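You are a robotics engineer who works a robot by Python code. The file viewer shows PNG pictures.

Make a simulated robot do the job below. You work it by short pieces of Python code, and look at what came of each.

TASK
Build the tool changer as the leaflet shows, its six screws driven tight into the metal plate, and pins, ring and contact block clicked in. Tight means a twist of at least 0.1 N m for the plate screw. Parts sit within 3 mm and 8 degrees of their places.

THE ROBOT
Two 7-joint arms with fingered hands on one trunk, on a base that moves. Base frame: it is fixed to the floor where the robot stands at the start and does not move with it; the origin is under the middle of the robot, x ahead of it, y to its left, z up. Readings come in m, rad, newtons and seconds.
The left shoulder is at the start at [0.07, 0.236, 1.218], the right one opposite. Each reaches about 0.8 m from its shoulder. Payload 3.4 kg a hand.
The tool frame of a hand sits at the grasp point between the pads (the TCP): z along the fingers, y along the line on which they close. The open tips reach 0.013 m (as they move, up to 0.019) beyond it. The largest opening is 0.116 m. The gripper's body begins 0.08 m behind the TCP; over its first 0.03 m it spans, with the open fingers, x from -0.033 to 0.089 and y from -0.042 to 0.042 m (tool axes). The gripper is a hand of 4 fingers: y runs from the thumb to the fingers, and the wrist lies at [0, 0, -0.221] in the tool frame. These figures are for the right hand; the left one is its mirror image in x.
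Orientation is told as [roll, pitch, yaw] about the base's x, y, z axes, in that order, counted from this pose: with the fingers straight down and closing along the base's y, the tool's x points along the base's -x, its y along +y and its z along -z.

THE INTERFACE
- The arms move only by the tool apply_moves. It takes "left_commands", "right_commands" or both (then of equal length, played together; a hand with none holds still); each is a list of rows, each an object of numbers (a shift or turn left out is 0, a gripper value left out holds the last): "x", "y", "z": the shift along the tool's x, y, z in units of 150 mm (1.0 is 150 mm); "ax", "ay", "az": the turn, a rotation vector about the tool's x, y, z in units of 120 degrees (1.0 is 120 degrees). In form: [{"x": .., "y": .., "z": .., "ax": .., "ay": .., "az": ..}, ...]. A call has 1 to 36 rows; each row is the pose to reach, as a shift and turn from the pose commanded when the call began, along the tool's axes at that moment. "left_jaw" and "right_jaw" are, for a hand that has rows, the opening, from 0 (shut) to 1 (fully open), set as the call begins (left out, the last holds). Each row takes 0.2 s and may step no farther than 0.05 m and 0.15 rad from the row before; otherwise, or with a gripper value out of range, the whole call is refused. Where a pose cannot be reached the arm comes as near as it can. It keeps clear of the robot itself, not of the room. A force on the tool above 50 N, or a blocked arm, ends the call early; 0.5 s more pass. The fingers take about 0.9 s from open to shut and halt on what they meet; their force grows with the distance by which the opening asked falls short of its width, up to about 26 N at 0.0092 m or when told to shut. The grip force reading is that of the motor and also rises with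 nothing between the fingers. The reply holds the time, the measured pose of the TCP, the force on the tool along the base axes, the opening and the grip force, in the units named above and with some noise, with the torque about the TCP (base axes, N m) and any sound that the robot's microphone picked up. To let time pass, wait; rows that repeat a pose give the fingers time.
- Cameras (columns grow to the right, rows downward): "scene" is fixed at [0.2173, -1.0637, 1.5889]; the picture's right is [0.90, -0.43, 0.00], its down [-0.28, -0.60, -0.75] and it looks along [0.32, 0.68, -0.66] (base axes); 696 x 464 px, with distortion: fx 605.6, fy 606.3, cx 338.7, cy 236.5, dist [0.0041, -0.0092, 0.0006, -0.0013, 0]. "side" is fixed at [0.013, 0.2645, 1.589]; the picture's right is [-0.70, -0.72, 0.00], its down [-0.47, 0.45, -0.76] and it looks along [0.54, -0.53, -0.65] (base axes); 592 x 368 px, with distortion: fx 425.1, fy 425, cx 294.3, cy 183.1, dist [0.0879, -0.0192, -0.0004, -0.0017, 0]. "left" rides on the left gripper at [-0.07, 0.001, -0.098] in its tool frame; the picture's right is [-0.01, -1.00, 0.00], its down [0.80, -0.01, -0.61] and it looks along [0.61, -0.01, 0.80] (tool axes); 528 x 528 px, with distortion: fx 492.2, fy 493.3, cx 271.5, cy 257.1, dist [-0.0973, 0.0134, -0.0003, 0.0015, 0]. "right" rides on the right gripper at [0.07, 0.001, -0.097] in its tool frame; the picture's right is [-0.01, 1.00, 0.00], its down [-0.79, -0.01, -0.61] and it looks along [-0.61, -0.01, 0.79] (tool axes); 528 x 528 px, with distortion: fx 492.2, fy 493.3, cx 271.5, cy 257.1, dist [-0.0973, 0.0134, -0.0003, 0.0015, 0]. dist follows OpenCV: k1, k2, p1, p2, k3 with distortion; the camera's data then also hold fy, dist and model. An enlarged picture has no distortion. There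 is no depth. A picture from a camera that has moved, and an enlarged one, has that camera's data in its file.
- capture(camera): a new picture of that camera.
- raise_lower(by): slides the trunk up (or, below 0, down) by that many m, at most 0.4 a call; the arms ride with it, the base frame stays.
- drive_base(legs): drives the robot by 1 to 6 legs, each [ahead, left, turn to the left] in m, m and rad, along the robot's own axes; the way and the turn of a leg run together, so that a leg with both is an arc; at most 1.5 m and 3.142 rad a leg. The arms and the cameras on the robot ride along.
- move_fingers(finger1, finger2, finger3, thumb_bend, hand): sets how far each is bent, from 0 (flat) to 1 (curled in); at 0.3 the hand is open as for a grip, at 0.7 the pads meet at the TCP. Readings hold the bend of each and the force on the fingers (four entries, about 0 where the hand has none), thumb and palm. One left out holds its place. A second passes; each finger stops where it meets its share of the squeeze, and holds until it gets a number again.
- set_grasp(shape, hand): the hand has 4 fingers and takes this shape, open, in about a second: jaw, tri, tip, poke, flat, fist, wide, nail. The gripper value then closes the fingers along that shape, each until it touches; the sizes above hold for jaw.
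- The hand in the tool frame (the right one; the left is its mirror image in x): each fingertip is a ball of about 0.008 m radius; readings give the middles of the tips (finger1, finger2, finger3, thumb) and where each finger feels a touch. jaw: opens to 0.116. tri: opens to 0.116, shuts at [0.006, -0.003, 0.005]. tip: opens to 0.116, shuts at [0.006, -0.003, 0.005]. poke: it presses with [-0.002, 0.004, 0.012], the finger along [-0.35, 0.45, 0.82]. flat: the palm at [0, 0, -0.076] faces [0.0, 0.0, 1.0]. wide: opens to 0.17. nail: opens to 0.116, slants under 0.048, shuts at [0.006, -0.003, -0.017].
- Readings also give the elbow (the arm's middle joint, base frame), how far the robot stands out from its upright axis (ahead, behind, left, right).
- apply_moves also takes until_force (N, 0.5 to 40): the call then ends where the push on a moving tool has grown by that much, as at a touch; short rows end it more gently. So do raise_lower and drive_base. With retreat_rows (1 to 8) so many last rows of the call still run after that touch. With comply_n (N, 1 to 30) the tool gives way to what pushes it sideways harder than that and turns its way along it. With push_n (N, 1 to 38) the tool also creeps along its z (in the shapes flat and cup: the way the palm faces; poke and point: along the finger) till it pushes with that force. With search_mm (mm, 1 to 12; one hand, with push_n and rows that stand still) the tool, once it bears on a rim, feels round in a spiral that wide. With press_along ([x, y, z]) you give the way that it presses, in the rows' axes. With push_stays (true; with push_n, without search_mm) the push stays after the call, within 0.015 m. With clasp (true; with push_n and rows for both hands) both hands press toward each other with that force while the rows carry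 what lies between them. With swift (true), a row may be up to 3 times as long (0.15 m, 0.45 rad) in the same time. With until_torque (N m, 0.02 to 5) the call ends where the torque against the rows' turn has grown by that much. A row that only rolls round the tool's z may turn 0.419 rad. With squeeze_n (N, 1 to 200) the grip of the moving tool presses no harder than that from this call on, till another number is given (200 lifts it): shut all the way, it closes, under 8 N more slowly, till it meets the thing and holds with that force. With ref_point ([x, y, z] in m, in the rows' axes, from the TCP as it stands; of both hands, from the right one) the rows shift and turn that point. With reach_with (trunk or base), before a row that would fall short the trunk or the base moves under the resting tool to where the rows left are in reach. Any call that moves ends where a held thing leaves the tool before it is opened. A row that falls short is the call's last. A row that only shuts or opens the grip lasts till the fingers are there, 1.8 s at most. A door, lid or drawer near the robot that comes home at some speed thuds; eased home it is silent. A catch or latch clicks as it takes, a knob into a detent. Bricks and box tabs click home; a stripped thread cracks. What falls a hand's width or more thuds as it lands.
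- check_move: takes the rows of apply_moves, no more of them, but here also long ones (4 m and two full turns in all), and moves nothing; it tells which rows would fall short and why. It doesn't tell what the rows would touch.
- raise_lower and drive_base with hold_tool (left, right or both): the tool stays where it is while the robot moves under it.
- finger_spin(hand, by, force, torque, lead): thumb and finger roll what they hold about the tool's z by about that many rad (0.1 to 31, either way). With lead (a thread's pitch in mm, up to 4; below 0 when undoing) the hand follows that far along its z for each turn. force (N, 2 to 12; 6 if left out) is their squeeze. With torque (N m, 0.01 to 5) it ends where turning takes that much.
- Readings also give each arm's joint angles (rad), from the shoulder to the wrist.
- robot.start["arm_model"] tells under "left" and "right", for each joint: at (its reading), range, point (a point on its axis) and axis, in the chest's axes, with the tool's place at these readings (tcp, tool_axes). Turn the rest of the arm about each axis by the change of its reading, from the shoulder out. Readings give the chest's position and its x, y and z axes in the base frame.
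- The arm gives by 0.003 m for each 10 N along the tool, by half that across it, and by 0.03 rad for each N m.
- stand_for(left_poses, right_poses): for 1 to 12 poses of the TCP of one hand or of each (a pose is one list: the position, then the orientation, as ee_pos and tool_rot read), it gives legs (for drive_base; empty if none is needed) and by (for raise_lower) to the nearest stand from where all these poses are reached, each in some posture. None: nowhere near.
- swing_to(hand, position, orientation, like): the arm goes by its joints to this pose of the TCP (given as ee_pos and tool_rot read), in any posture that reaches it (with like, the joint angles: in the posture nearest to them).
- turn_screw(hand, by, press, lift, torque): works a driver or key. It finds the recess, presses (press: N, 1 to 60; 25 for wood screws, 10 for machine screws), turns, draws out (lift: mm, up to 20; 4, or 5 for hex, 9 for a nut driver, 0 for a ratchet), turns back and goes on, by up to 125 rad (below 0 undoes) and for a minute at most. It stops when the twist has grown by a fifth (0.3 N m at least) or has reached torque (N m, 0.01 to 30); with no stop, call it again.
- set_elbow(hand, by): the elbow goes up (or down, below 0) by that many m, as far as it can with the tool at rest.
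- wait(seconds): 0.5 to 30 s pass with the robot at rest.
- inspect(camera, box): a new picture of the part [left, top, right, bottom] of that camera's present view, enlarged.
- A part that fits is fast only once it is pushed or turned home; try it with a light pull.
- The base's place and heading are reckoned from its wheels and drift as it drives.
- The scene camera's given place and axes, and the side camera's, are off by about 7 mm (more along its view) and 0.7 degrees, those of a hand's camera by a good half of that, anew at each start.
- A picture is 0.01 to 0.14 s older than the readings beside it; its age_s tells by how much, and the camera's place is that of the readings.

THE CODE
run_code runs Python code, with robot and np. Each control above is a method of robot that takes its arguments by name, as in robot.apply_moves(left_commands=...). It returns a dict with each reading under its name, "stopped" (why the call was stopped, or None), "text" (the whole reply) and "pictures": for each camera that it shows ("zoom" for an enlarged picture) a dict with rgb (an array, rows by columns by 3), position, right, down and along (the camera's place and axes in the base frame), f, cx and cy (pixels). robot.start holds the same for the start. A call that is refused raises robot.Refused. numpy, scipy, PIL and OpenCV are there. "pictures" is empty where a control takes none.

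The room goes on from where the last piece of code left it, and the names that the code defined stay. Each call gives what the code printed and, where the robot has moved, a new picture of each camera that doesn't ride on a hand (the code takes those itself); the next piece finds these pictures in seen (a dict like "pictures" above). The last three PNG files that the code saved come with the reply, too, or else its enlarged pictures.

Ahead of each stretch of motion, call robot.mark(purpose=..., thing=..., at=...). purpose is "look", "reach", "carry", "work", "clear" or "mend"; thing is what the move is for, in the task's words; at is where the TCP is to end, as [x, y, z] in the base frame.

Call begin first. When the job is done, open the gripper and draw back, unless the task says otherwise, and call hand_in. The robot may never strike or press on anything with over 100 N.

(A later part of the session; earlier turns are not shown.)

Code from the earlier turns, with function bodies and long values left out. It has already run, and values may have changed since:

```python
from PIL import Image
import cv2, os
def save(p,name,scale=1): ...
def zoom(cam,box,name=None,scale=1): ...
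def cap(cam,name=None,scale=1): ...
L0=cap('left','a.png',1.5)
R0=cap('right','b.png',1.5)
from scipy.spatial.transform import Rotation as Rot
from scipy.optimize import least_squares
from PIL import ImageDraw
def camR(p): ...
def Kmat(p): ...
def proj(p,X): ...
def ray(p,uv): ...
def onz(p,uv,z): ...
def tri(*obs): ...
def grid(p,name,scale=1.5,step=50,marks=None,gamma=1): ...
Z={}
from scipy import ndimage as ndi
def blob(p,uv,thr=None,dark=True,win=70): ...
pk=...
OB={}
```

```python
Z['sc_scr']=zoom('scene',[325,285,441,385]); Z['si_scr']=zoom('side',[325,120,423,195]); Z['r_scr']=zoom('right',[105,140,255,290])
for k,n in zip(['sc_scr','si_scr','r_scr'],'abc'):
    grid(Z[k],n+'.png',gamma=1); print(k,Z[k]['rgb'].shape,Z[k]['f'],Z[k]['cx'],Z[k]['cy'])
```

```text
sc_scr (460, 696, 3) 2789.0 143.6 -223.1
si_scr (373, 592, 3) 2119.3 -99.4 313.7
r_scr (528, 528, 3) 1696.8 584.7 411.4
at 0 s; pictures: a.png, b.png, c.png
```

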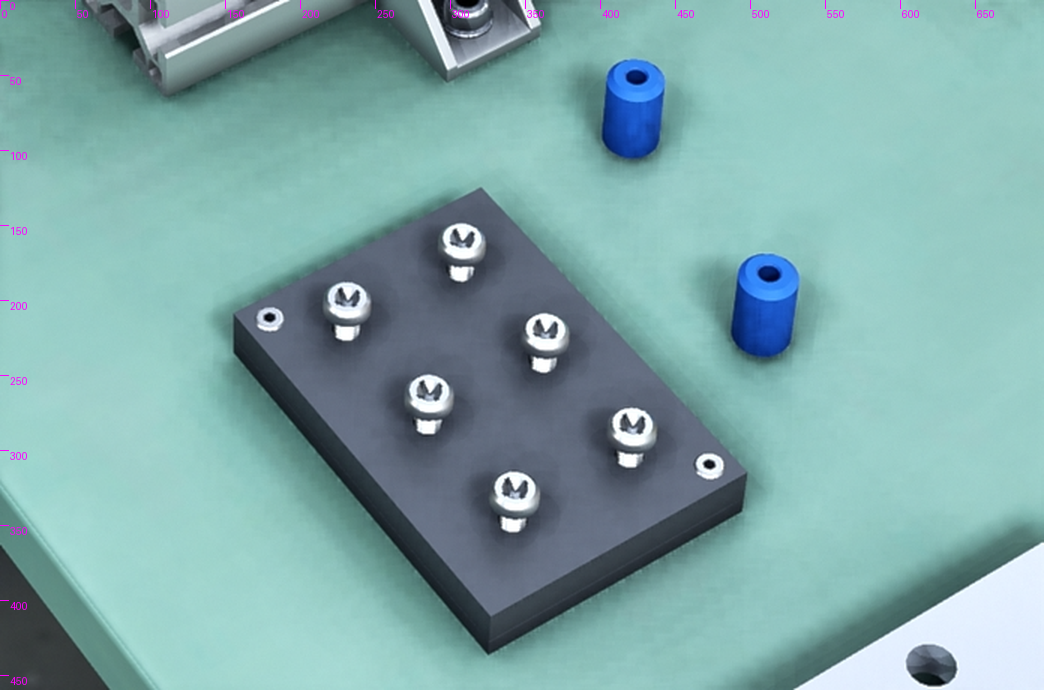

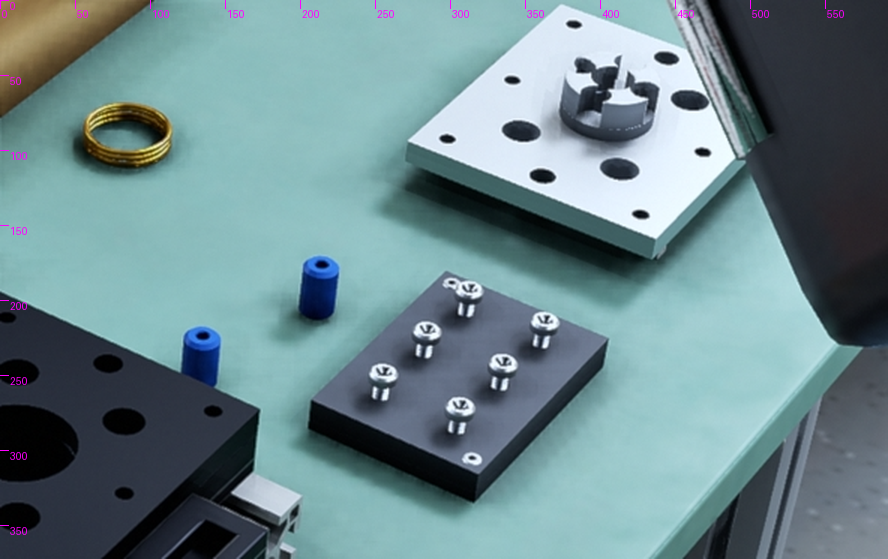

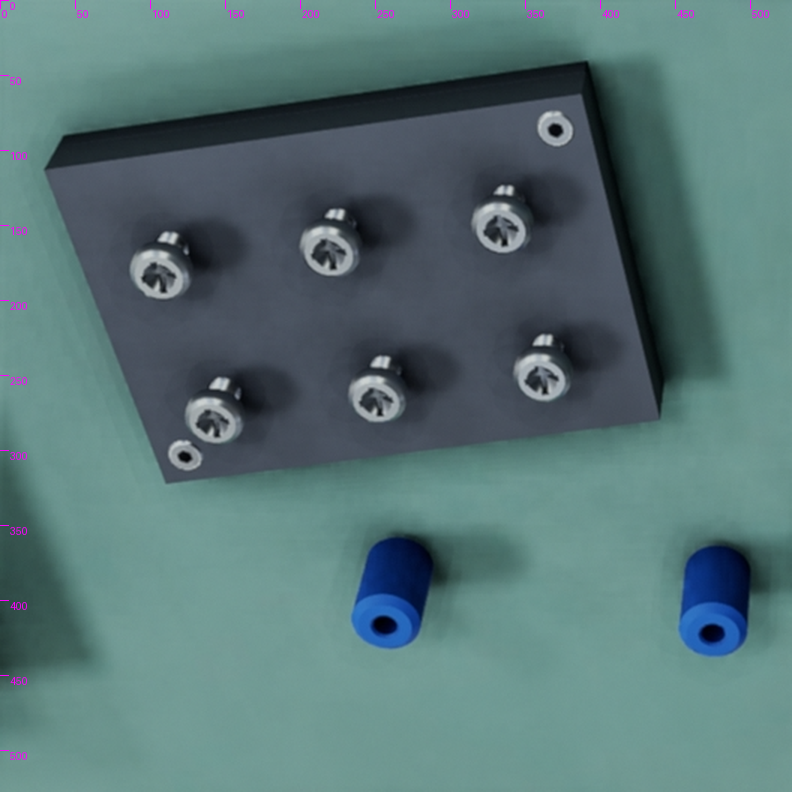

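```python
Z['sc_tool']=zoom('scene',[470,170,630,360]); Z['si_tool']=zoom('side',[270,55,370,155]); Z['r_tool']=zoom('right',[70,300,290,520])
for k,n in zip(['sc_tool','si_tool','r_tool'],'abc'):
    grid(Z[k],n+'.png',gamma=1); print(k,Z[k]['rgb'].shape,Z[k]['f'],Z[k]['cx'],Z[k]['cy'])
```

```text
sc_tool (460, 696, 3) 1466.5 -164.5 161.0
si_tool (373, 592, 3) 1602.2 199.3 478.8
r_tool (528, 528, 3) 1118.1 483.1 -97.4
at 0 s; pictures: a.png, b.png, c.png
```

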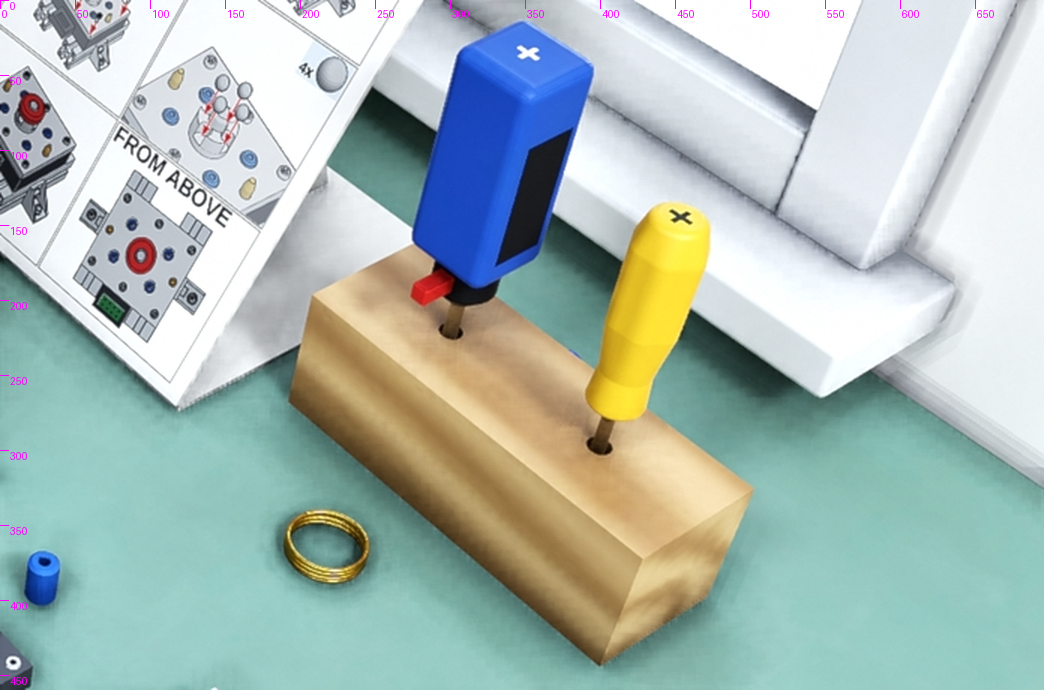

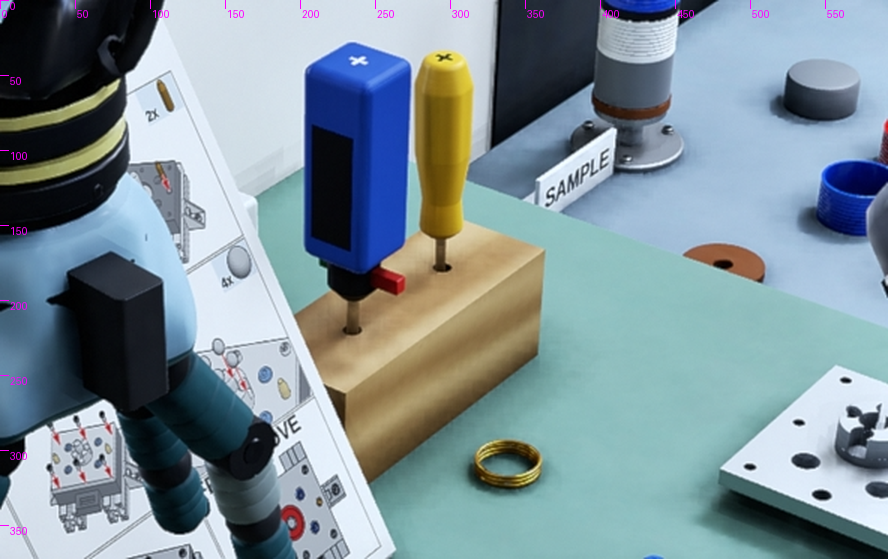

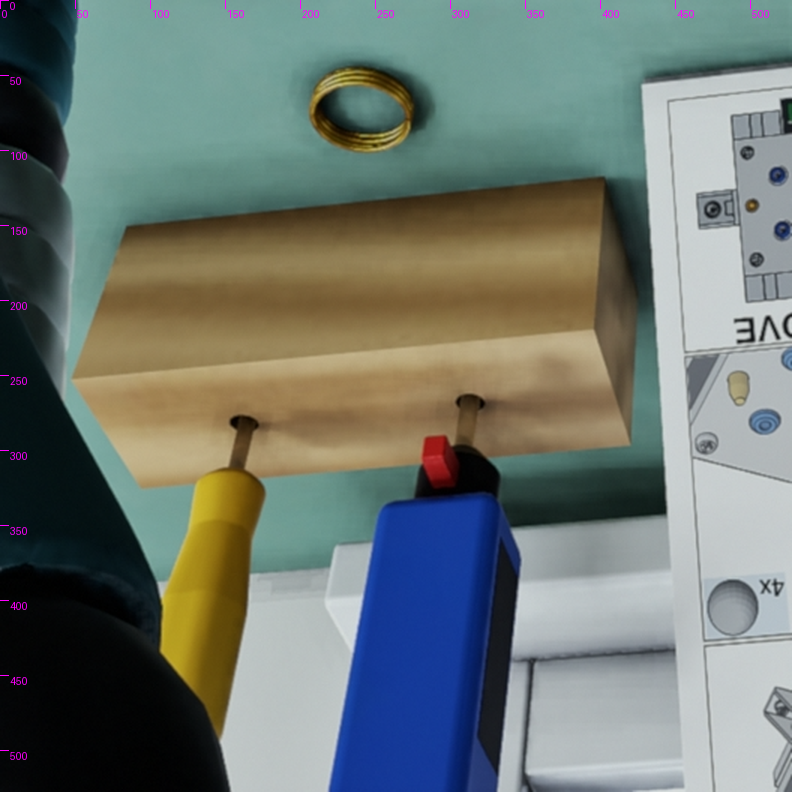

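```python
Z['sc_tray']=zoom('scene',[190,135,310,245]); Z['si_tray']=zoom('side',[175,222,325,332]); Z['l_tray']=zoom('left',[180,0,500,130])
for k,n in zip(['sc_tray','si_tray','l_tray'],'abc'):
    grid(Z[k],n+'.png',gamma=1); print(k,Z[k]['rgb'].shape,Z[k]['f'],Z[k]['cx'],Z[k]['cy'])
```

```text
sc_tray (460, 696, 3) 2534.0 718.6 424.1
si_tray (373, 592, 3) 1458.0 446.1 -132.6
l_tray (528, 528, 3) 778.5 149.6 461.8
at 0 s; pictures: a.png, b.png, c.png
```

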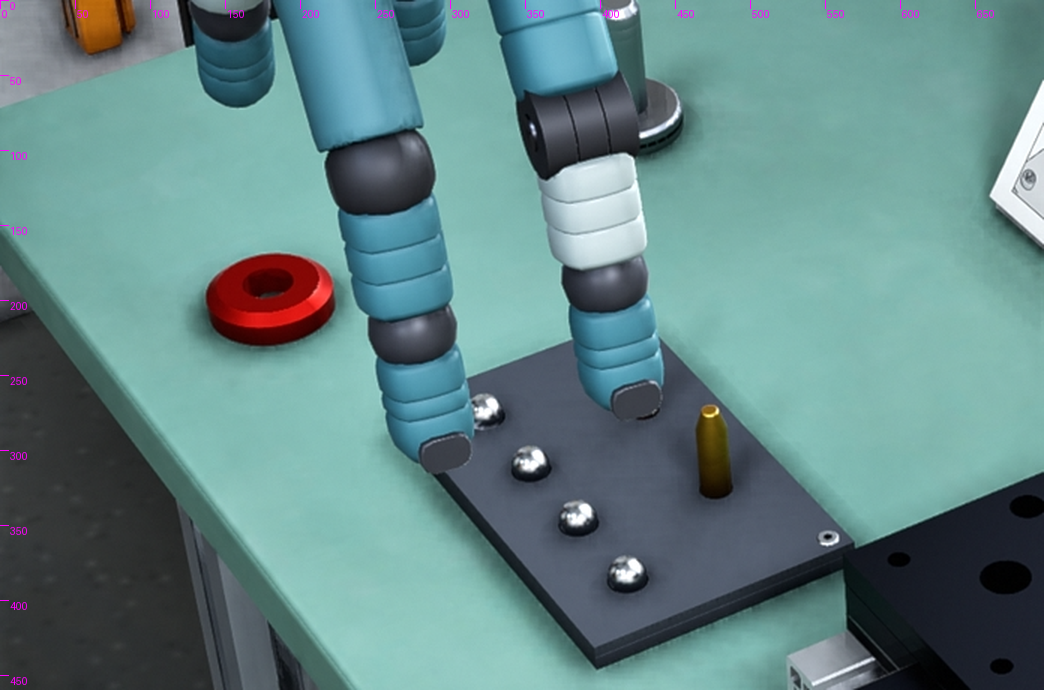

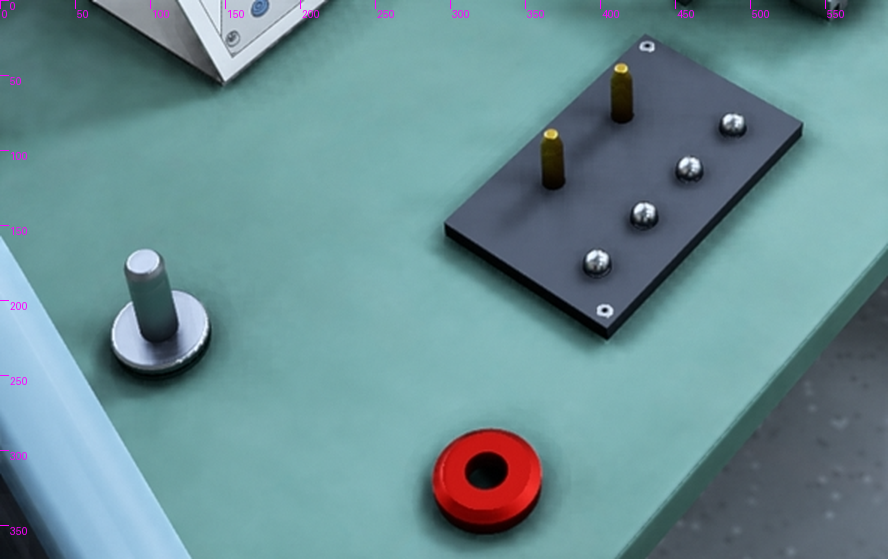

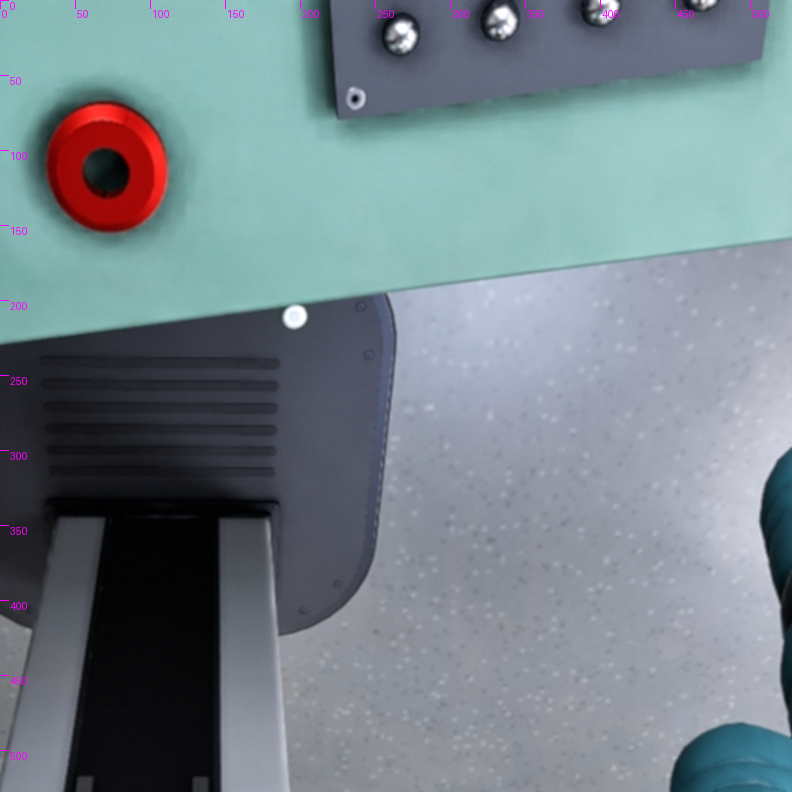

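```python
for i in range(4):
    r=robot.capture(camera='right'); p=r['pictures']['right']; print(p['position'],p['along'],p['right'])
print(r.keys()); print(r['text'])
for k in ['r_base','r_scr','r_tool']: print(Z[k]['position'],Z[k]['along'])
```

```text
[ 0.288  -0.4437  1.2672] [ 0.6057 -0.0044 -0.7956] [0.0083 1.     0.0007]
[ 0.288  -0.4437  1.2672] [ 0.6057 -0.0044 -0.7956] [0.0083 1.     0.0007]
[ 0.288  -0.4437  1.2672] [ 0.6057 -0.0044 -0.7956] [0.0083 1.     0.0007]
[ 0.288  -0.4437  1.2672] [ 0.6057 -0.0044 -0.7956] [0.0083 1.     0.0007]
dict_keys(['stopped', 'text', 'taken', 'pictures'])
taken
[ 0.288  -0.4437  1.2672] [ 0.6057 -0.0044 -0.7956]
[ 0.288  -0.4437  1.2672] [ 0.6057 -0.0044 -0.7956]
[ 0.288  -0.4437  1.2672] [ 0.6057 -0.0044 -0.7956]
at 0 s; pictures: none, as the robot has not moved
```

```python
OBS=[]  # (cam, pic, name, uv, sigma_px)
def d2p(uv,s=1.5): return (np.array(uv,float)+.5)/s-.5
camof={'sc':'scene','si':'side','r':'right','l':'left'}
def addobs(k,d,sig=1.0,s=1.5):
    for n,uv in d.items(): OBS.append((camof[k.split('_')[0]],k,n,d2p(uv,s),sig))
for k in OB:
    for n,uv in OB[k].items():
        if n!='c': OBS.append((camof[k.split('_')[0]],k,n,uv,0.4))
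addobs('sc_scr',dict(tFL=(269,318),tBR=(709,464),u1=(636,77),u2=(768,273),tcBL=(481,187),tcFL=(234,315),tcBR=(747,473),tcFR=(490,614),tbFR=(488,654),tbFL=(233,352),mpL=(931,664),
   hBL=(462,237),hFL=(346,296),hBM=(546,327),hFM=(429,389),hBR=(633,422),hFR=(515,486)))
addobs('si_scr',dict(tFL=(472,458),tBR=(450,283),u1=(202,334),u2=(321,264),tcBL=(310,402),tcFL=(476,473),tcBR=(445,271),tcFR=(608,339),tbFL=(474,501),mpL=(542,176),
   hBL=(382,372),hFL=(460,405),hBM=(426,329),hFM=(503,361),hBR=(468,288),hFR=(545,319),
   msBL=(447,138),msBM=(512,79),msBR=(573,24),msFL=(640,214),msFM=(703,152),mbBL=(521,131),mbFL=(619,169),mbFR=(690,100),mpR=(666,57),spring=(127,134)))
addobs('r_scr',dict(tFL=(555,129),tBR=(185,456),u1=(712,633),u2=(384,624),tcBL=(660,419),tcFL=(582,94),tcBR=(165,483),tcFR=(45,170),tbFR=(64,135),tbFL=(587,61),
   hBL=(543,380),hFL=(501,231),hBM=(377,401),hFM=(329,254),hBR=(213,422),hFR=(159,277)))
addobs('sc_tool',dict(eTop=(528,53),yTop=(680,216),eHole=(451,332),yHole=(600,446),wFLt=(313,296),wFRt=(642,558),wBRt=(753,489),wFLb=(289,401),wFRb=(600,665),spring=(326,546)))
addobs('si_tool',dict(eTop=(359,61),yTop=(445,57),eHole=(352,330),yHole=(442,267),wFLt=(345,391),wFRt=(545,251),wFRb=(538,354)))
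addobs('r_tool',dict(eHole=(470,402),yHole=(244,423),wFLt=(594,329),wFRt=(72,379),wBRt=(141,488),wFLb=(604,177),wFRb=(126,226),spring=(361,109),wBLt=(630,445)))
addobs('sc_tray',dict(ring=(268,283),ball1=(485,411),ball2=(531,464),ball3=(578,518),ball4=(627,574),pin2=(709,411),qBR=(828,537),qcFR=(596,650)))
addobs('si_tray',dict(ring=(486,470),ball1=(597,263),ball2=(644,215),ball3=(689,169),ball4=(733,125),pin2=(621,68),pin1=(551,134),qBR=(647,46),qFL=(604,310),qcFR=(803,124),qcFL=(608,327),pisTop=(145,262)))
addobs('l_tray',dict(ring=(106,172),ball1=(400,36),ball2=(499,21),qFL=(355,98),qcFR=(762,59),qcFL=(338,119)))
Z['sc_plate']=zoom('scene',[400,350,540,464])
addobs('sc_plate',dict(msBL=(489,108),mpL=(353,189),mbBL=(488,214),msFL=(212,274),mbFL=(346,303),msBM=(646,267),mbBR=(675,409),msBR=(816,439),msFM=(364,447),mbFR=(529,506),mpR=(676,535),msFR=(530,635)))
Z['sc_misc']=zoom('scene',[260,90,400,310]); Z['si_misc']=zoom('side',[330,180,400,230]); Z['r_misc']=zoom('right',[290,70,390,170])
for k,n in zip(['sc_misc','si_misc','r_misc'],'abc'):
    grid(Z[k],n+'.png',gamma=1)
CAL={c:np.zeros(6) for c in ['scene','side','left','right']}
def corr(p,cam,x=None):
    x=CAL[cam] if x is None else x
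    Rm=camR(p); q=dict(p)
    q['position']=np.array(p['position'])+Rm.T@x[:3]
    R2=Rot.from_rotvec(x[3:]).as_matrix()@Rm
    q['right'],q['down'],q['along']=R2
    return q
LM={}
def bundle(extra=None,verbose=True):
    names=sorted({o[2] for o in OBS}); cams=list(CAL)
    names=[n for n in names if len({(o[0],tuple(Z[o[1]]['position'])) for o in OBS if o[2]==n})>=2]
    X0=[tri(*[(corr(Z[o[1]],o[0]),o[3]) for o in OBS if o[2]==n])[0] for n in names]
    ix={n:i for i,n in enumerate(names)}
    groups={}
    for o in OBS:
        if o[2] in ix: groups.setdefault((o[0],o[1]),[]).append(o)
    def res(x,det=False):
        C=x[:24].reshape(4,6); P=x[24:].reshape(-1,3); out=[];D=[]
        for (c,k),os_ in groups.items():
            q=corr(Z[k],c,C[cams.index(c)])
            e=(proj(q,P[[ix[o[2]] for o in os_]])-np.array([o[3] for o in os_]))
            out.append((e/np.array([o[4] for o in os_])[:,None]).ravel())
            D+= [(k,o[2],ee) for o,ee in zip(os_,e)]
        for i,c in enumerate(cams):
            s=1 if c in('scene','side') else 0.55
            out.append(C[i]/(s*np.array([.004,.004,.007,.007,.007,.007])))
        if extra: out.append(extra({n:P[ix[n]] for n in names},dict(zip(cams,C))))
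        return D if det else np.concatenate(out)
    x0=np.concatenate([np.concatenate([CAL[c] for c in cams]),np.ravel(X0)])
    s=least_squares(res,x0,loss='soft_l1',f_scale=2,x_scale=1e-3)
    for i,c in enumerate(cams): CAL[c]=s.x[6*i:6*i+6]
    LM.update({n:s.x[24+3*i:27+3*i] for i,n in enumerate(names)})
    if verbose:
        for c in cams: print(c,CAL[c])
        print('bad',[(k,n,np.round(e,1)) for k,n,e in res(s.x,True) if np.abs(e).max()>2])
    return s
def flat(P,C):
    zs=np.array([P[n][2] for n in pk['sc_base'] if n!='c']); zt=np.array([P[n][2] for n in ['tbFR','tbFL','wFLb','wFRb']])
    return np.concatenate([(zs-zs.mean())/0.0002,(zt-zt.mean())/0.0005])
s=bundle(flat)
for n in LM: print(n,LM[n])
```

```text
scene [-0.0014 -0.0043 -0.0026 -0.0079  0.0055  0.0041]
side [-0.0058 -0.0011 -0.005  -0.0035  0.0018 -0.0003]
left [ 0.0039 -0.003  -0.0009 -0.0033 -0.0045  0.0007]
right [ 0.0011 -0.0031 -0.006   0.0012 -0.002   0.002 ]
bad []
bBL [ 0.5851 -0.308   0.9047]
bBR [ 0.5941 -0.3696  0.9047]
bFL [ 0.5414 -0.3144  0.9047]
bFR [ 0.5504 -0.376   0.9047]
ball1 [ 0.4505 -0.1073  0.8479]
ball2 [ 0.4552 -0.1391  0.8477]
ball3 [ 0.4598 -0.171   0.8477]
ball4 [ 0.4644 -0.2029  0.8478]
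eHole [ 0.8093 -0.5378  0.9063]
eTop [ 0.8075 -0.5381  1.0631]
hBL [ 0.5371 -0.5065  0.8614]
hBM [ 0.5417 -0.5384  0.8615]
hBR [ 0.5463 -0.5702  0.8615]
hFL [ 0.5051 -0.5113  0.8618]
hFM [ 0.5097 -0.5431  0.8618]
hFR [ 0.5143 -0.5749  0.8618]
mbBL [ 0.5972 -0.6712  0.8607]
mbFL [ 0.5537 -0.6778  0.8605]
mbFR [ 0.5623 -0.7395  0.8605]
mpL [ 0.5722 -0.6516  0.8606]
mpR [ 0.5876 -0.7591  0.8606]
msBL [ 0.6148 -0.6456  0.8607]
msBM [ 0.6225 -0.6992  0.8608]
msBR [ 0.6305 -0.7527  0.8603]
msFL [ 0.5295 -0.658   0.8607]
msFM [ 0.537  -0.7117  0.8607]
pL [ 0.56   -0.2884  0.9048]
pR [ 0.5756 -0.3957  0.9047]
pin2 [ 0.5045 -0.1728  0.8763]
qBR [ 0.5274 -0.2099  0.8457]
qFL [ 0.4316 -0.0942  0.8459]
qcFL [ 0.4248 -0.0893  0.8453]
qcFR [ 0.445  -0.2286  0.8446]
ring [ 0.4074 -0.0093  0.8476]
sBL [ 0.6027 -0.2821  0.9047]
sBM [ 0.6105 -0.3358  0.9047]
sBR [ 0.6183 -0.3895  0.9047]
sFL [ 0.5173 -0.2946  0.9048]
sFM [ 0.525  -0.3483  0.9048]
sFR [ 0.5329 -0.4019  0.9047]
spring [ 0.7255 -0.577   0.8409]
tBR [ 0.5609 -0.5803  0.8508]
tFL [ 0.4904 -0.5015  0.8509]
tbFL [ 0.4837 -0.4965  0.837 ]
tbFR [ 0.4982 -0.5955  0.8366]
tcBL [ 0.5533 -0.4861  0.85  ]
tcBR [ 0.5676 -0.5856  0.8502]
tcFL [ 0.4841 -0.4963  0.8499]
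tcFR [ 0.4981 -0.5953  0.8506]
u1 [ 0.5993 -0.4776  0.8594]
u2 [ 0.5965 -0.5441  0.8593]
wBRt [ 0.8631 -0.669   0.9065]
wFLb [ 0.7672 -0.4909  0.8367]
wFLt [ 0.7674 -0.4908  0.9062]
wFRb [ 0.7942 -0.6792  0.8368]
wFRt [ 0.7943 -0.6788  0.9063]
yHole [ 0.8218 -0.6222  0.9063]
yTop [ 0.8233 -0.6195  1.0333]
at 0 s; pictures: a.png, b.png, c.png
```

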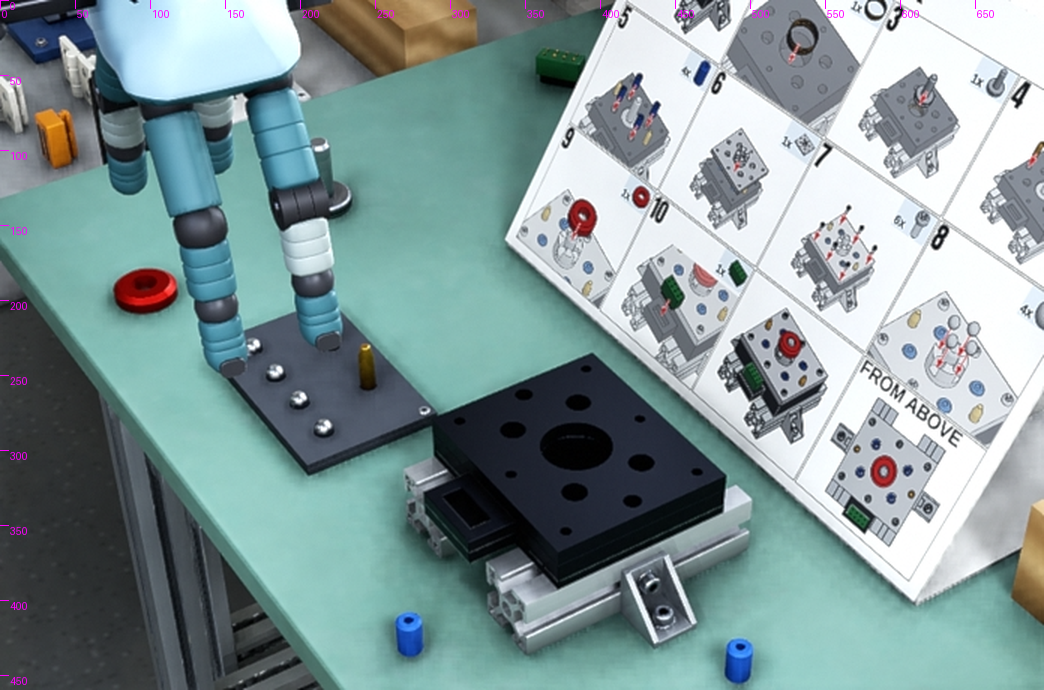

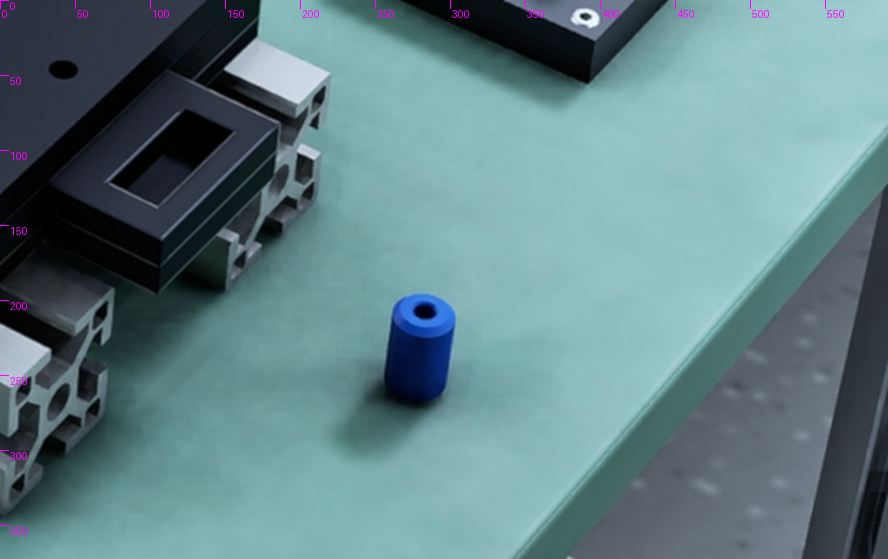

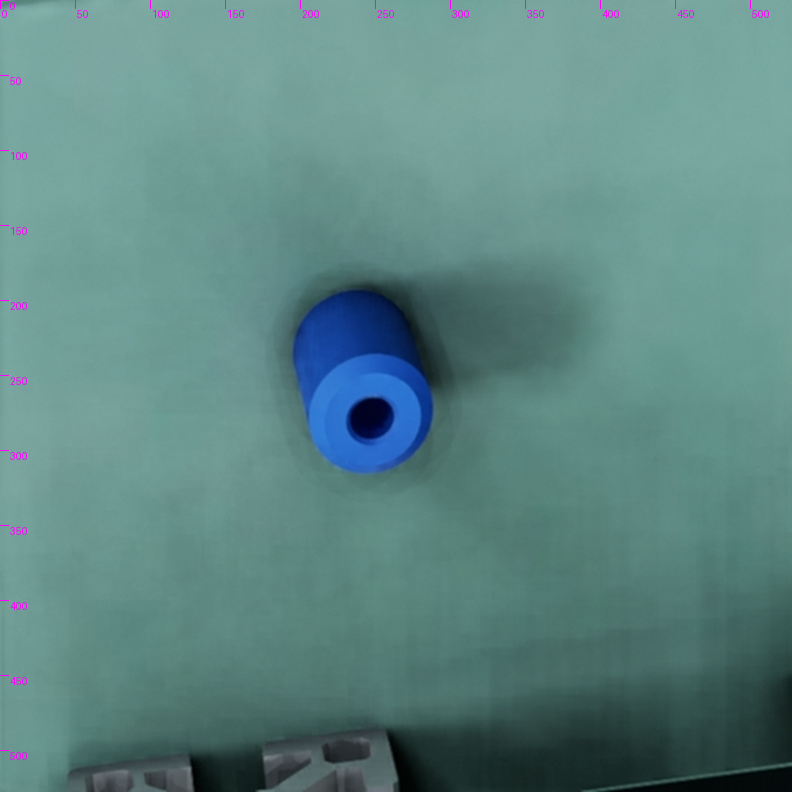

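```python
addobs('si_misc',dict(u3=(425,311))); addobs('r_misc',dict(u3=(370,420))); addobs('sc_misc',dict(u3=(409,620),pisTop=(319,142)))
s=bundle(flat)
def C(k): return corr(Z[k],camof[k.split('_')[0]])
def zz(k,uv,z,s=1.5): return onz(C(k),d2p(uv,s),z)
print('u3',LM['u3'],'pis',LM['pisTop'],'pin1',zz('si_tray',(551,134),0.8763))
print('u4',zz('sc_tool',(574,355),0.8594))
print('green',zz('sc_misc',(560,55),0.8368+0.025))
for n in ['c','bBL','pL','sFM']:
    for k in ['sc_base','r_base']:
        c,e,cont=blob(Z[k],np.array(pk[k][n])/1.5,thr=20)
        P=np.array([onz(C(k),uv,0.9047) for uv in cont]); m=P.mean(0)
        f=least_squares(lambda x:np.hypot(P[:,0]-x[0],P[:,1]-x[1])-x[2],[m[0],m[1],0.005]).x; print(n,k,f[:2],2*f[2])
print('leaf corners',zz('sc_misc',(505,240),0.8368),zz('sc_misc',(918,603),0.8368))
Z['sc_col']=zoom('scene',[430,370,510,440],'a.png',1.5)
Z['sc_green']=zoom('scene',[310,85,370,135],'b.png',1.5)
Z['si_pis']=zoom('side',[170,260,230,305],'c.png',1.5)
```

```text
scene [-0.0012 -0.0043 -0.0027 -0.008   0.0057  0.004 ]
side [-0.0061 -0.0009 -0.0047 -0.0037  0.0014 -0.0003]
left [ 0.0039 -0.0029 -0.0009 -0.0032 -0.0045  0.0007]
right [ 0.0011 -0.0031 -0.0062  0.001  -0.002   0.002 ]
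bad []
u3 [ 0.4475 -0.3857  0.8595] pis [0.5521 0.0424 0.8894] pin1 [ 0.4977 -0.1252  0.8763]
u4 [ 0.8927 -0.54    0.8594]
green [0.7786 0.1276 0.8618]
c sc_base [ 0.5677 -0.342 ] 0.04019366672599417
c r_base [ 0.5678 -0.342 ] 0.040280024220397025
bBL sc_base [ 0.5851 -0.3079] 0.014008751449988177
bBL r_base [ 0.5851 -0.308 ] 0.014176743001910764
pL sc_base [ 0.5599 -0.2882] 0.009993197004728364
pL r_base [ 0.56   -0.2883] 0.010006498648919598
sFM sc_base [ 0.525  -0.3481] 0.0060264590089761285
sFM r_base [ 0.5251 -0.3482] 0.006018234572452764
leaf corners [ 0.6523 -0.0509  0.8368] [ 0.717  -0.4727  0.8368]
at 0 s; pictures: a.png, b.png, c.png
```

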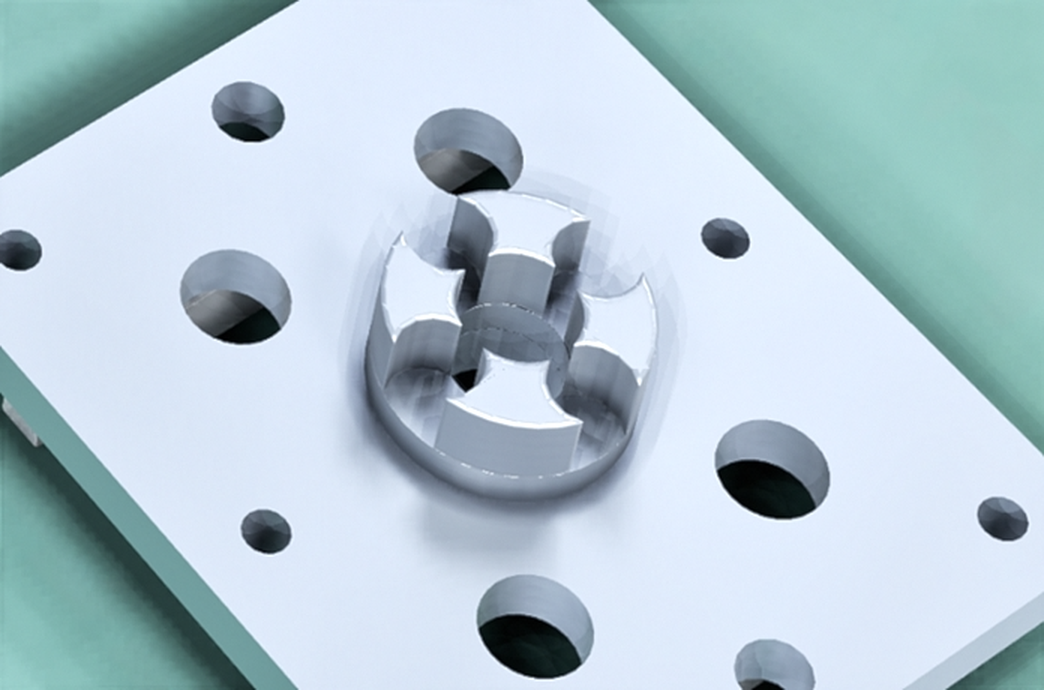

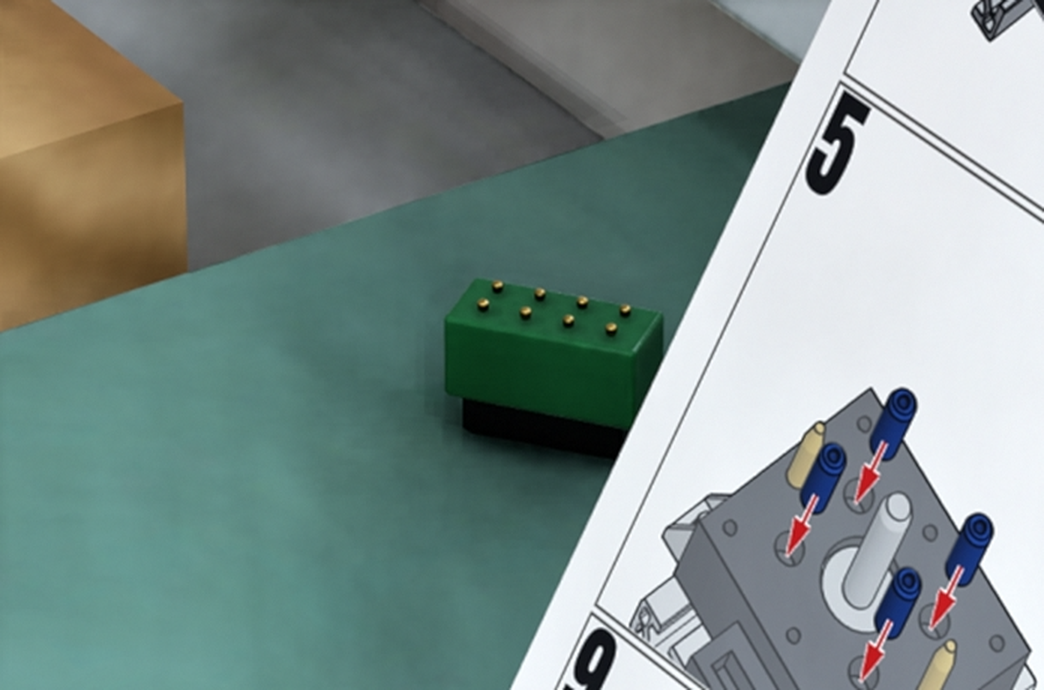

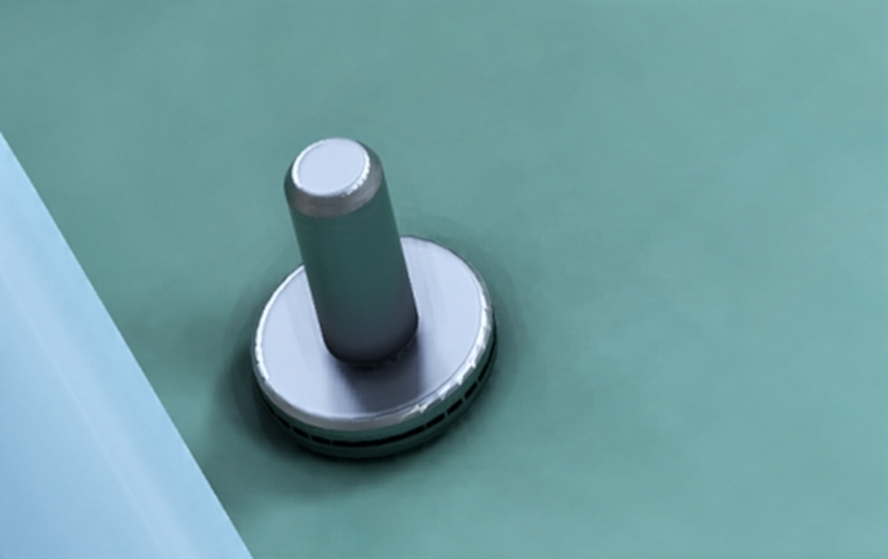

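```python
Z['sc_0']=robot.start['pictures']['scene']; Z['si_0']=robot.start['pictures']['side']; Z['r_0']=R0; Z['l_0']=L0
print('leg foot',zz('sc_0',(235,377),0,1),'leg top',zz('sc_0',(203,225),0.75,1))
print('robot base front',zz('sc_0',(160,345),0.25,1),zz('sc_0',(188,440),0.25,1), zz('l_0',(340,92),0.25,1),zz('l_0',(340,200),0.25,1),zz('l_0',(150,150),0.25,1))
print('table corner',zz('sc_0',(157,156),0.837,1),zz('l_0',(65,127),0.837,1),'edge',zz('sc_0',(385,462),0.837,1),'far right',zz('si_0',(430,163),0.837,1),zz('sc_0',(694,400),0.837,1),zz('sc_0',(694,305),0.837,1))
print('leaf top L',tri((C('sc_0'),(386,35)),(C('si_0'),(147,130))))
print('leaf top R',tri((C('sc_0'),(548,126)),(C('si_0'),(272,38))))
print('sill',tri((C('sc_tool'),d2p((822,397))),(C('r_tool'),d2p((334,546)))))
print('sill top',tri((C('sc_tool'),d2p((828,367))),(C('r_tool'),d2p((326,600)))))
Z['sc_spr']=zoom('scene',[475,305,520,338],'a.png',1.5)
Z['sc_legs']=zoom('scene',[120,180,420,464],'b.png',1.5)
Z['si_legs']=zoom('side',[320,150,500,330],'c.png',1.5)
```

```text
leg foot [0.4043 0.1211 0.    ] leg top [ 0.3735 -0.0267  0.75  ]
robot base front [0.2176 0.1276 0.25  ] [ 0.2153 -0.1931  0.25  ] [ 0.1669 -0.1996  0.25  ] [-0.0974 -0.2241  0.25  ] [0.0295 0.2207 0.25  ]
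table corner [0.3286 0.1449 0.837 ] [0.3267 0.1476 0.837 ] edge [ 0.4454 -0.7155  0.837 ] far right [ 0.4451 -0.6896  0.837 ] [ 0.898  -0.8209  0.837 ] [ 1.0507 -0.6873  0.837 ]
leaf top L (array([ 0.791 , -0.0392,  1.0947]), [9.75, 9.75])
leaf top R (array([ 0.8512, -0.468 ,  1.1318]), [17.83, 17.83])
sill (array([ 0.9689, -0.6175,  0.869 ]), [0.08, 0.08])
sill top (array([ 0.9646, -0.6166,  0.8931]), [2.72, 2.72])
at 0 s; pictures: a.png, b.png, c.png
```

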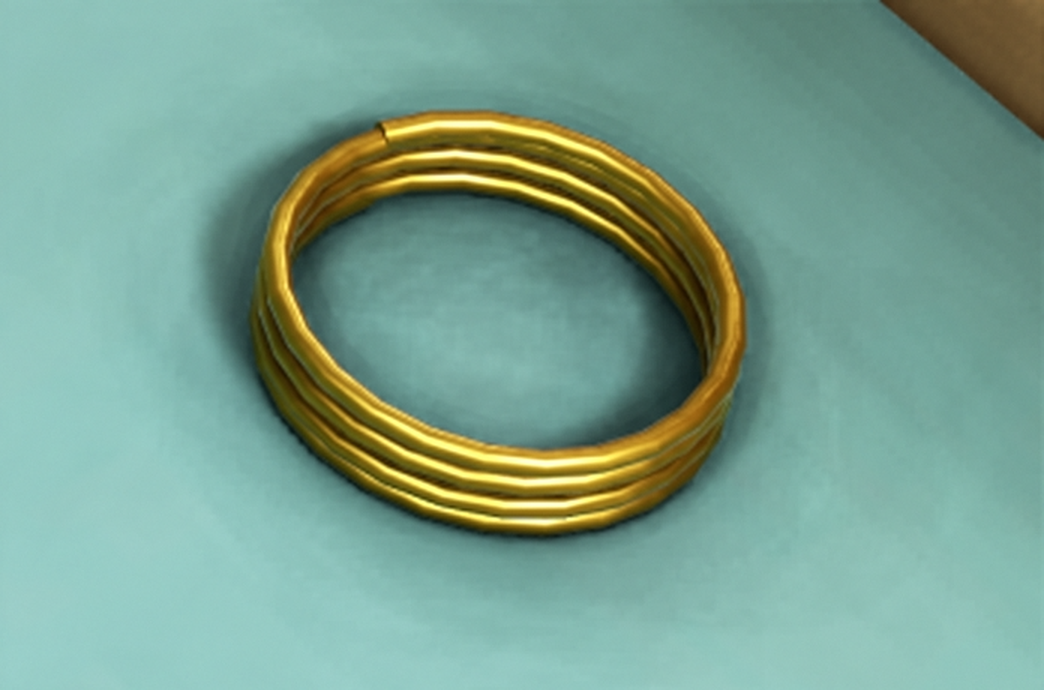

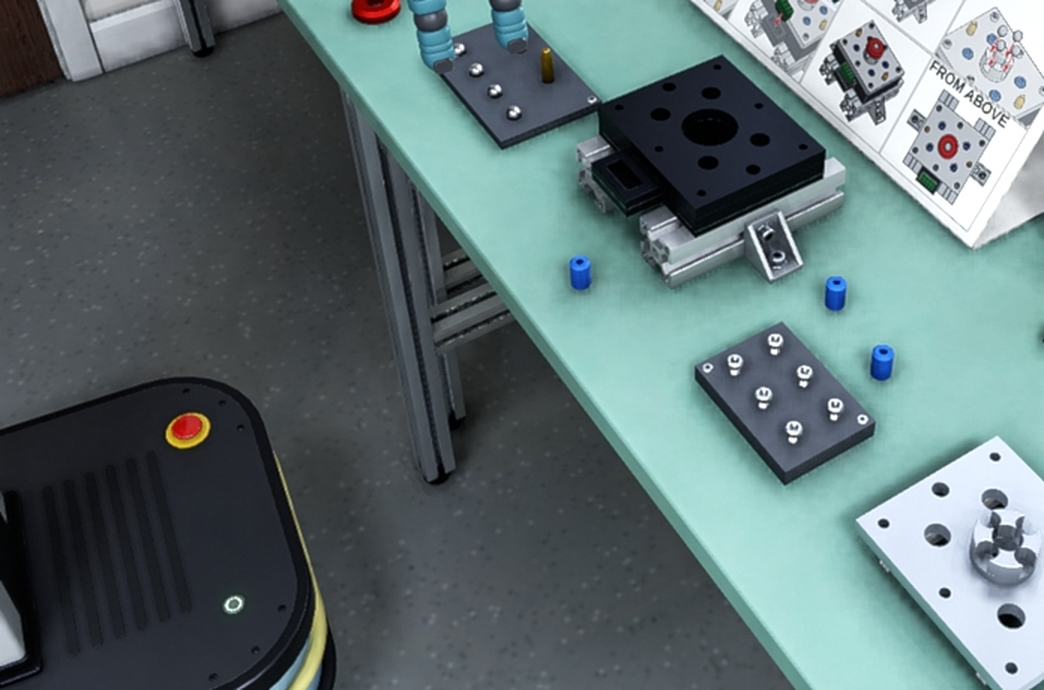

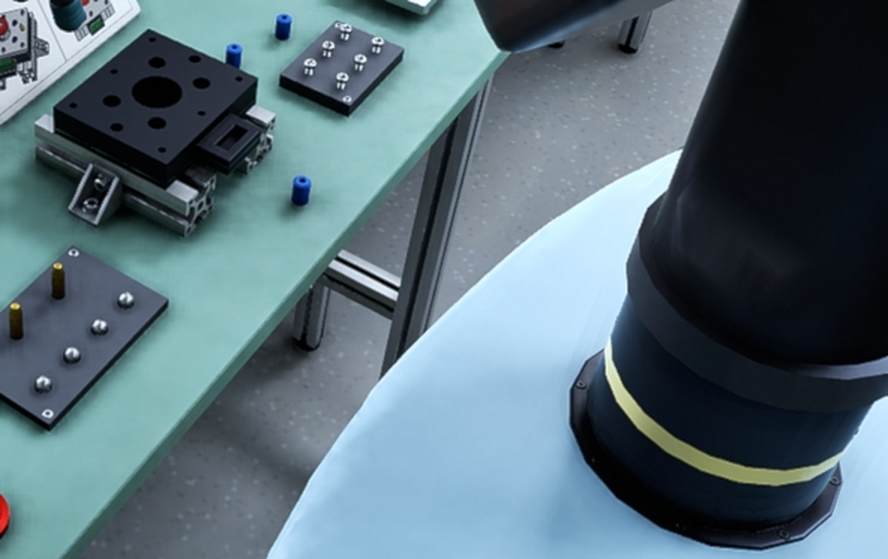

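```python
AM=robot.start['arm_model']
R0T=np.diag([-1.,1,-1])
def rpy2R(rpy): return Rot.from_euler('xyz',rpy).as_matrix()@R0T
def R2rpy(Rm): return Rot.from_matrix(Rm@R0T.T).as_euler('xyz')
def fk(h,q,pts=False):
    m=AM[h]; Rm=np.eye(3); t=np.zeros(3); P=[];A=[]
    for i in range(7):
        a=np.array(m['axis'][i]); a=a/np.linalg.norm(a); p=np.array(m['point'][i])
        P.append(Rm@p+t); A.append(Rm@a)
        Ri=Rot.from_rotvec(a*(q[i]-m['at'][i])).as_matrix()
        t=Rm@(p-Ri@p)+t; Rm=Rm@Ri
    T=Rm@np.array(m['tcp'])+t; Rt=Rm@np.array(m['tool_axes']).T
    return (T,Rt,np.array(P),np.array(A)) if pts else (T,Rt)
def ik(h,pos,Rt,q0,marg=0.12,it=80):
    rg=np.array(AM[h]['range']); q=np.array(q0,float)
    for _ in range(it):
        T,Rc,P,A=fk(h,q,True)
        e=np.concatenate([pos-T,0.3*Rot.from_matrix(Rt@Rc.T).as_rotvec()])
        if np.linalg.norm(e)<2e-4: break
        J=np.concatenate([np.cross(A,T-P).T,0.3*A.T])
        free=np.ones(7)
        for _k in range(2):
            Jf=J*free; dq=Jf.T@np.linalg.solve(Jf@Jf.T+1e-4*np.eye(6),e)
            free[((q<=rg[:,0]+marg+1e-6)&(dq<0))|((q>=rg[:,1]-marg-1e-6)&(dq>0))]=0
        dq*=min(1,0.3/max(np.abs(dq).max(),1e-9))
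        q=np.clip(q+dq,rg[:,0]+marg,rg[:,1]-marg)
    return q,np.linalg.norm(e)
Y=0.143
posesR=[('spring',[0.7255,-0.577,0.85],Y),('u3',[0.4475,-0.386,0.86],Y),('u4',[0.893,-0.54,0.86],Y),('u4up',[0.893,-0.54,1.1],Y),('plate',[0.58,-0.705,0.86],Y),('drv',[0.808,-0.538,1.02],Y),('drvup',[0.808,-0.538,1.12],Y),('base',[0.568,-0.342,0.92],Y),('scr',[0.517,-0.295,1.13],Y),('scrtray',[0.505,-0.51,1.06],Y)]
posesL=[('pis',[0.552,0.042,0.88],Y),('ring',[0.407,-0.009,0.85],Y),('ball',[0.45,-0.107,0.85],Y),('green',[0.78,0.128,0.86],Y),('base',[0.568,-0.342,0.92],Y),('pR',[0.576,-0.396,0.93],Y),('sock',[0.50,-0.352,0.91],Y)]
print(robot.stand_for(left_poses=[p+[0,0,y] for n,p,y in posesL],right_poses=[p+[0,0,y] for n,p,y in posesR])['text'])
def evalstand(bx,by,hd,cz,verbose=False):
    Rb=Rot.from_euler('z',hd).as_matrix(); out=[]
    for h,ps in (('right',posesR),('left',posesL)):
        for n,p,y in ps:
            q,e=ik(h,Rb.T@(np.array(p)-[bx,by,cz]),Rb.T@rpy2R([0,0,y]),AM[h]['at'])
            el=Rb@fk(h,q,True)[2][3]+[bx,by,cz]
            out.append((h[0]+n,round(e*1000),q,el))
    print((bx,by,hd,cz),[(n,e) for n,e,q,el in out if e>0])
    if verbose:
        for n,e,q,el in out: print('  ',n,e,np.round(q,2),np.round(el,2))
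for bx in (0.15,0.2,0.23):
  for by in (-0.15,-0.25):
    for cz in (1.12,1.22): evalstand(bx,by,0.0,cz)
```

```text
legs: None
by: None
(0.15, -0.15, 0.0, 1.12) [('rspring', 29), ('ru3', 26), ('ru4', 157), ('ru4up', 145), ('rdrv', 68), ('rdrvup', 83), ('lring', 38), ('lbase', 45), ('lpR', 92), ('lsock', 54)]
(0.15, -0.15, 0.0, 1.22) [('rspring', 75), ('ru4', 192), ('ru4up', 137), ('rdrv', 75), ('rdrvup', 68), ('rbase', 2), ('lring', 5), ('lgreen', 1), ('lbase', 56), ('lpR', 91), ('lsock', 65)]
(0.15, -0.25, 0.0, 1.12) [('rspring', 34), ('ru3', 10), ('ru4', 166), ('ru4up', 153), ('rdrv', 79), ('rdrvup', 92), ('rbase', 32), ('rscr', 96), ('lring', 57), ('lball', 8), ('lgreen', 1)]
(0.15, -0.25, 0.0, 1.22) [('rspring', 81), ('ru4', 202), ('ru4up', 146), ('rdrv', 86), ('rdrvup', 79), ('rbase', 64), ('rscr', 42), ('lring', 21), ('lgreen', 19)]
(0.2, -0.15, 0.0, 1.12) [('ru3', 66), ('ru4', 116), ('ru4up', 106), ('rdrv', 28), ('rdrvup', 44), ('lring', 72), ('lbase', 44), ('lpR', 112), ('lsock', 59)]
(0.2, -0.15, 0.0, 1.22) [('rspring', 42), ('ru3', 33), ('ru4', 154), ('ru4up', 96), ('rdrv', 35), ('rdrvup', 28), ('lring', 35), ('lbase', 37), ('lpR', 134), ('lsock', 64)]
(0.2, -0.25, 0.0, 1.12) [('ru3', 46), ('ru4', 127), ('ru4up', 114), ('rdrv', 40), ('rdrvup', 55), ('rbase', 17), ('rscr', 76), ('lring', 96), ('lball', 44)]
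(0.2, -0.25, 0.0, 1.22) [('rspring', 48), ('ru3', 15), ('ru4', 165), ('ru4up', 106), ('rdrv', 48), ('rdrvup', 40), ('rbase', 50), ('rscr', 131), ('rscrtray', 15), ('lring', 54), ('lball', 10)]
(0.23, -0.15, 0.0, 1.12) [('ru3', 89), ('ru4', 93), ('ru4up', 82), ('rdrv', 4), ('rdrvup', 21), ('lpis', 5), ('lring', 90), ('lball', 11), ('lbase', 43), ('lpR', 126), ('lsock', 69)]
(0.23, -0.15, 0.0, 1.22) [('ru3', 53), ('ru4', 132), ('ru4up', 72), ('rdrv', 11), ('rdrvup', 4), ('rscrtray', 12), ('lring', 50), ('lbase', 41), ('lpR', 124), ('lsock', 63)]
(0.23, -0.25, 0.0, 1.12) [('ru3', 66), ('ru4', 104), ('ru4up', 92), ('rdrv', 17), ('rdrvup', 33), ('rbase', 10), ('rscr', 70), ('rscrtray', 2), ('lpis', 4), ('lring', 119), ('lball', 64)]
(0.23, -0.25, 0.0, 1.22) [('rspring', 30), ('ru3', 33), ('ru4', 143), ('ru4up', 82), ('rdrv', 25), ('rdrvup', 17), ('rbase', 44), ('rscr', 51), ('rscrtray', 39), ('lring', 73), ('lball', 28)]
at 0 s; pictures: scene, side
```

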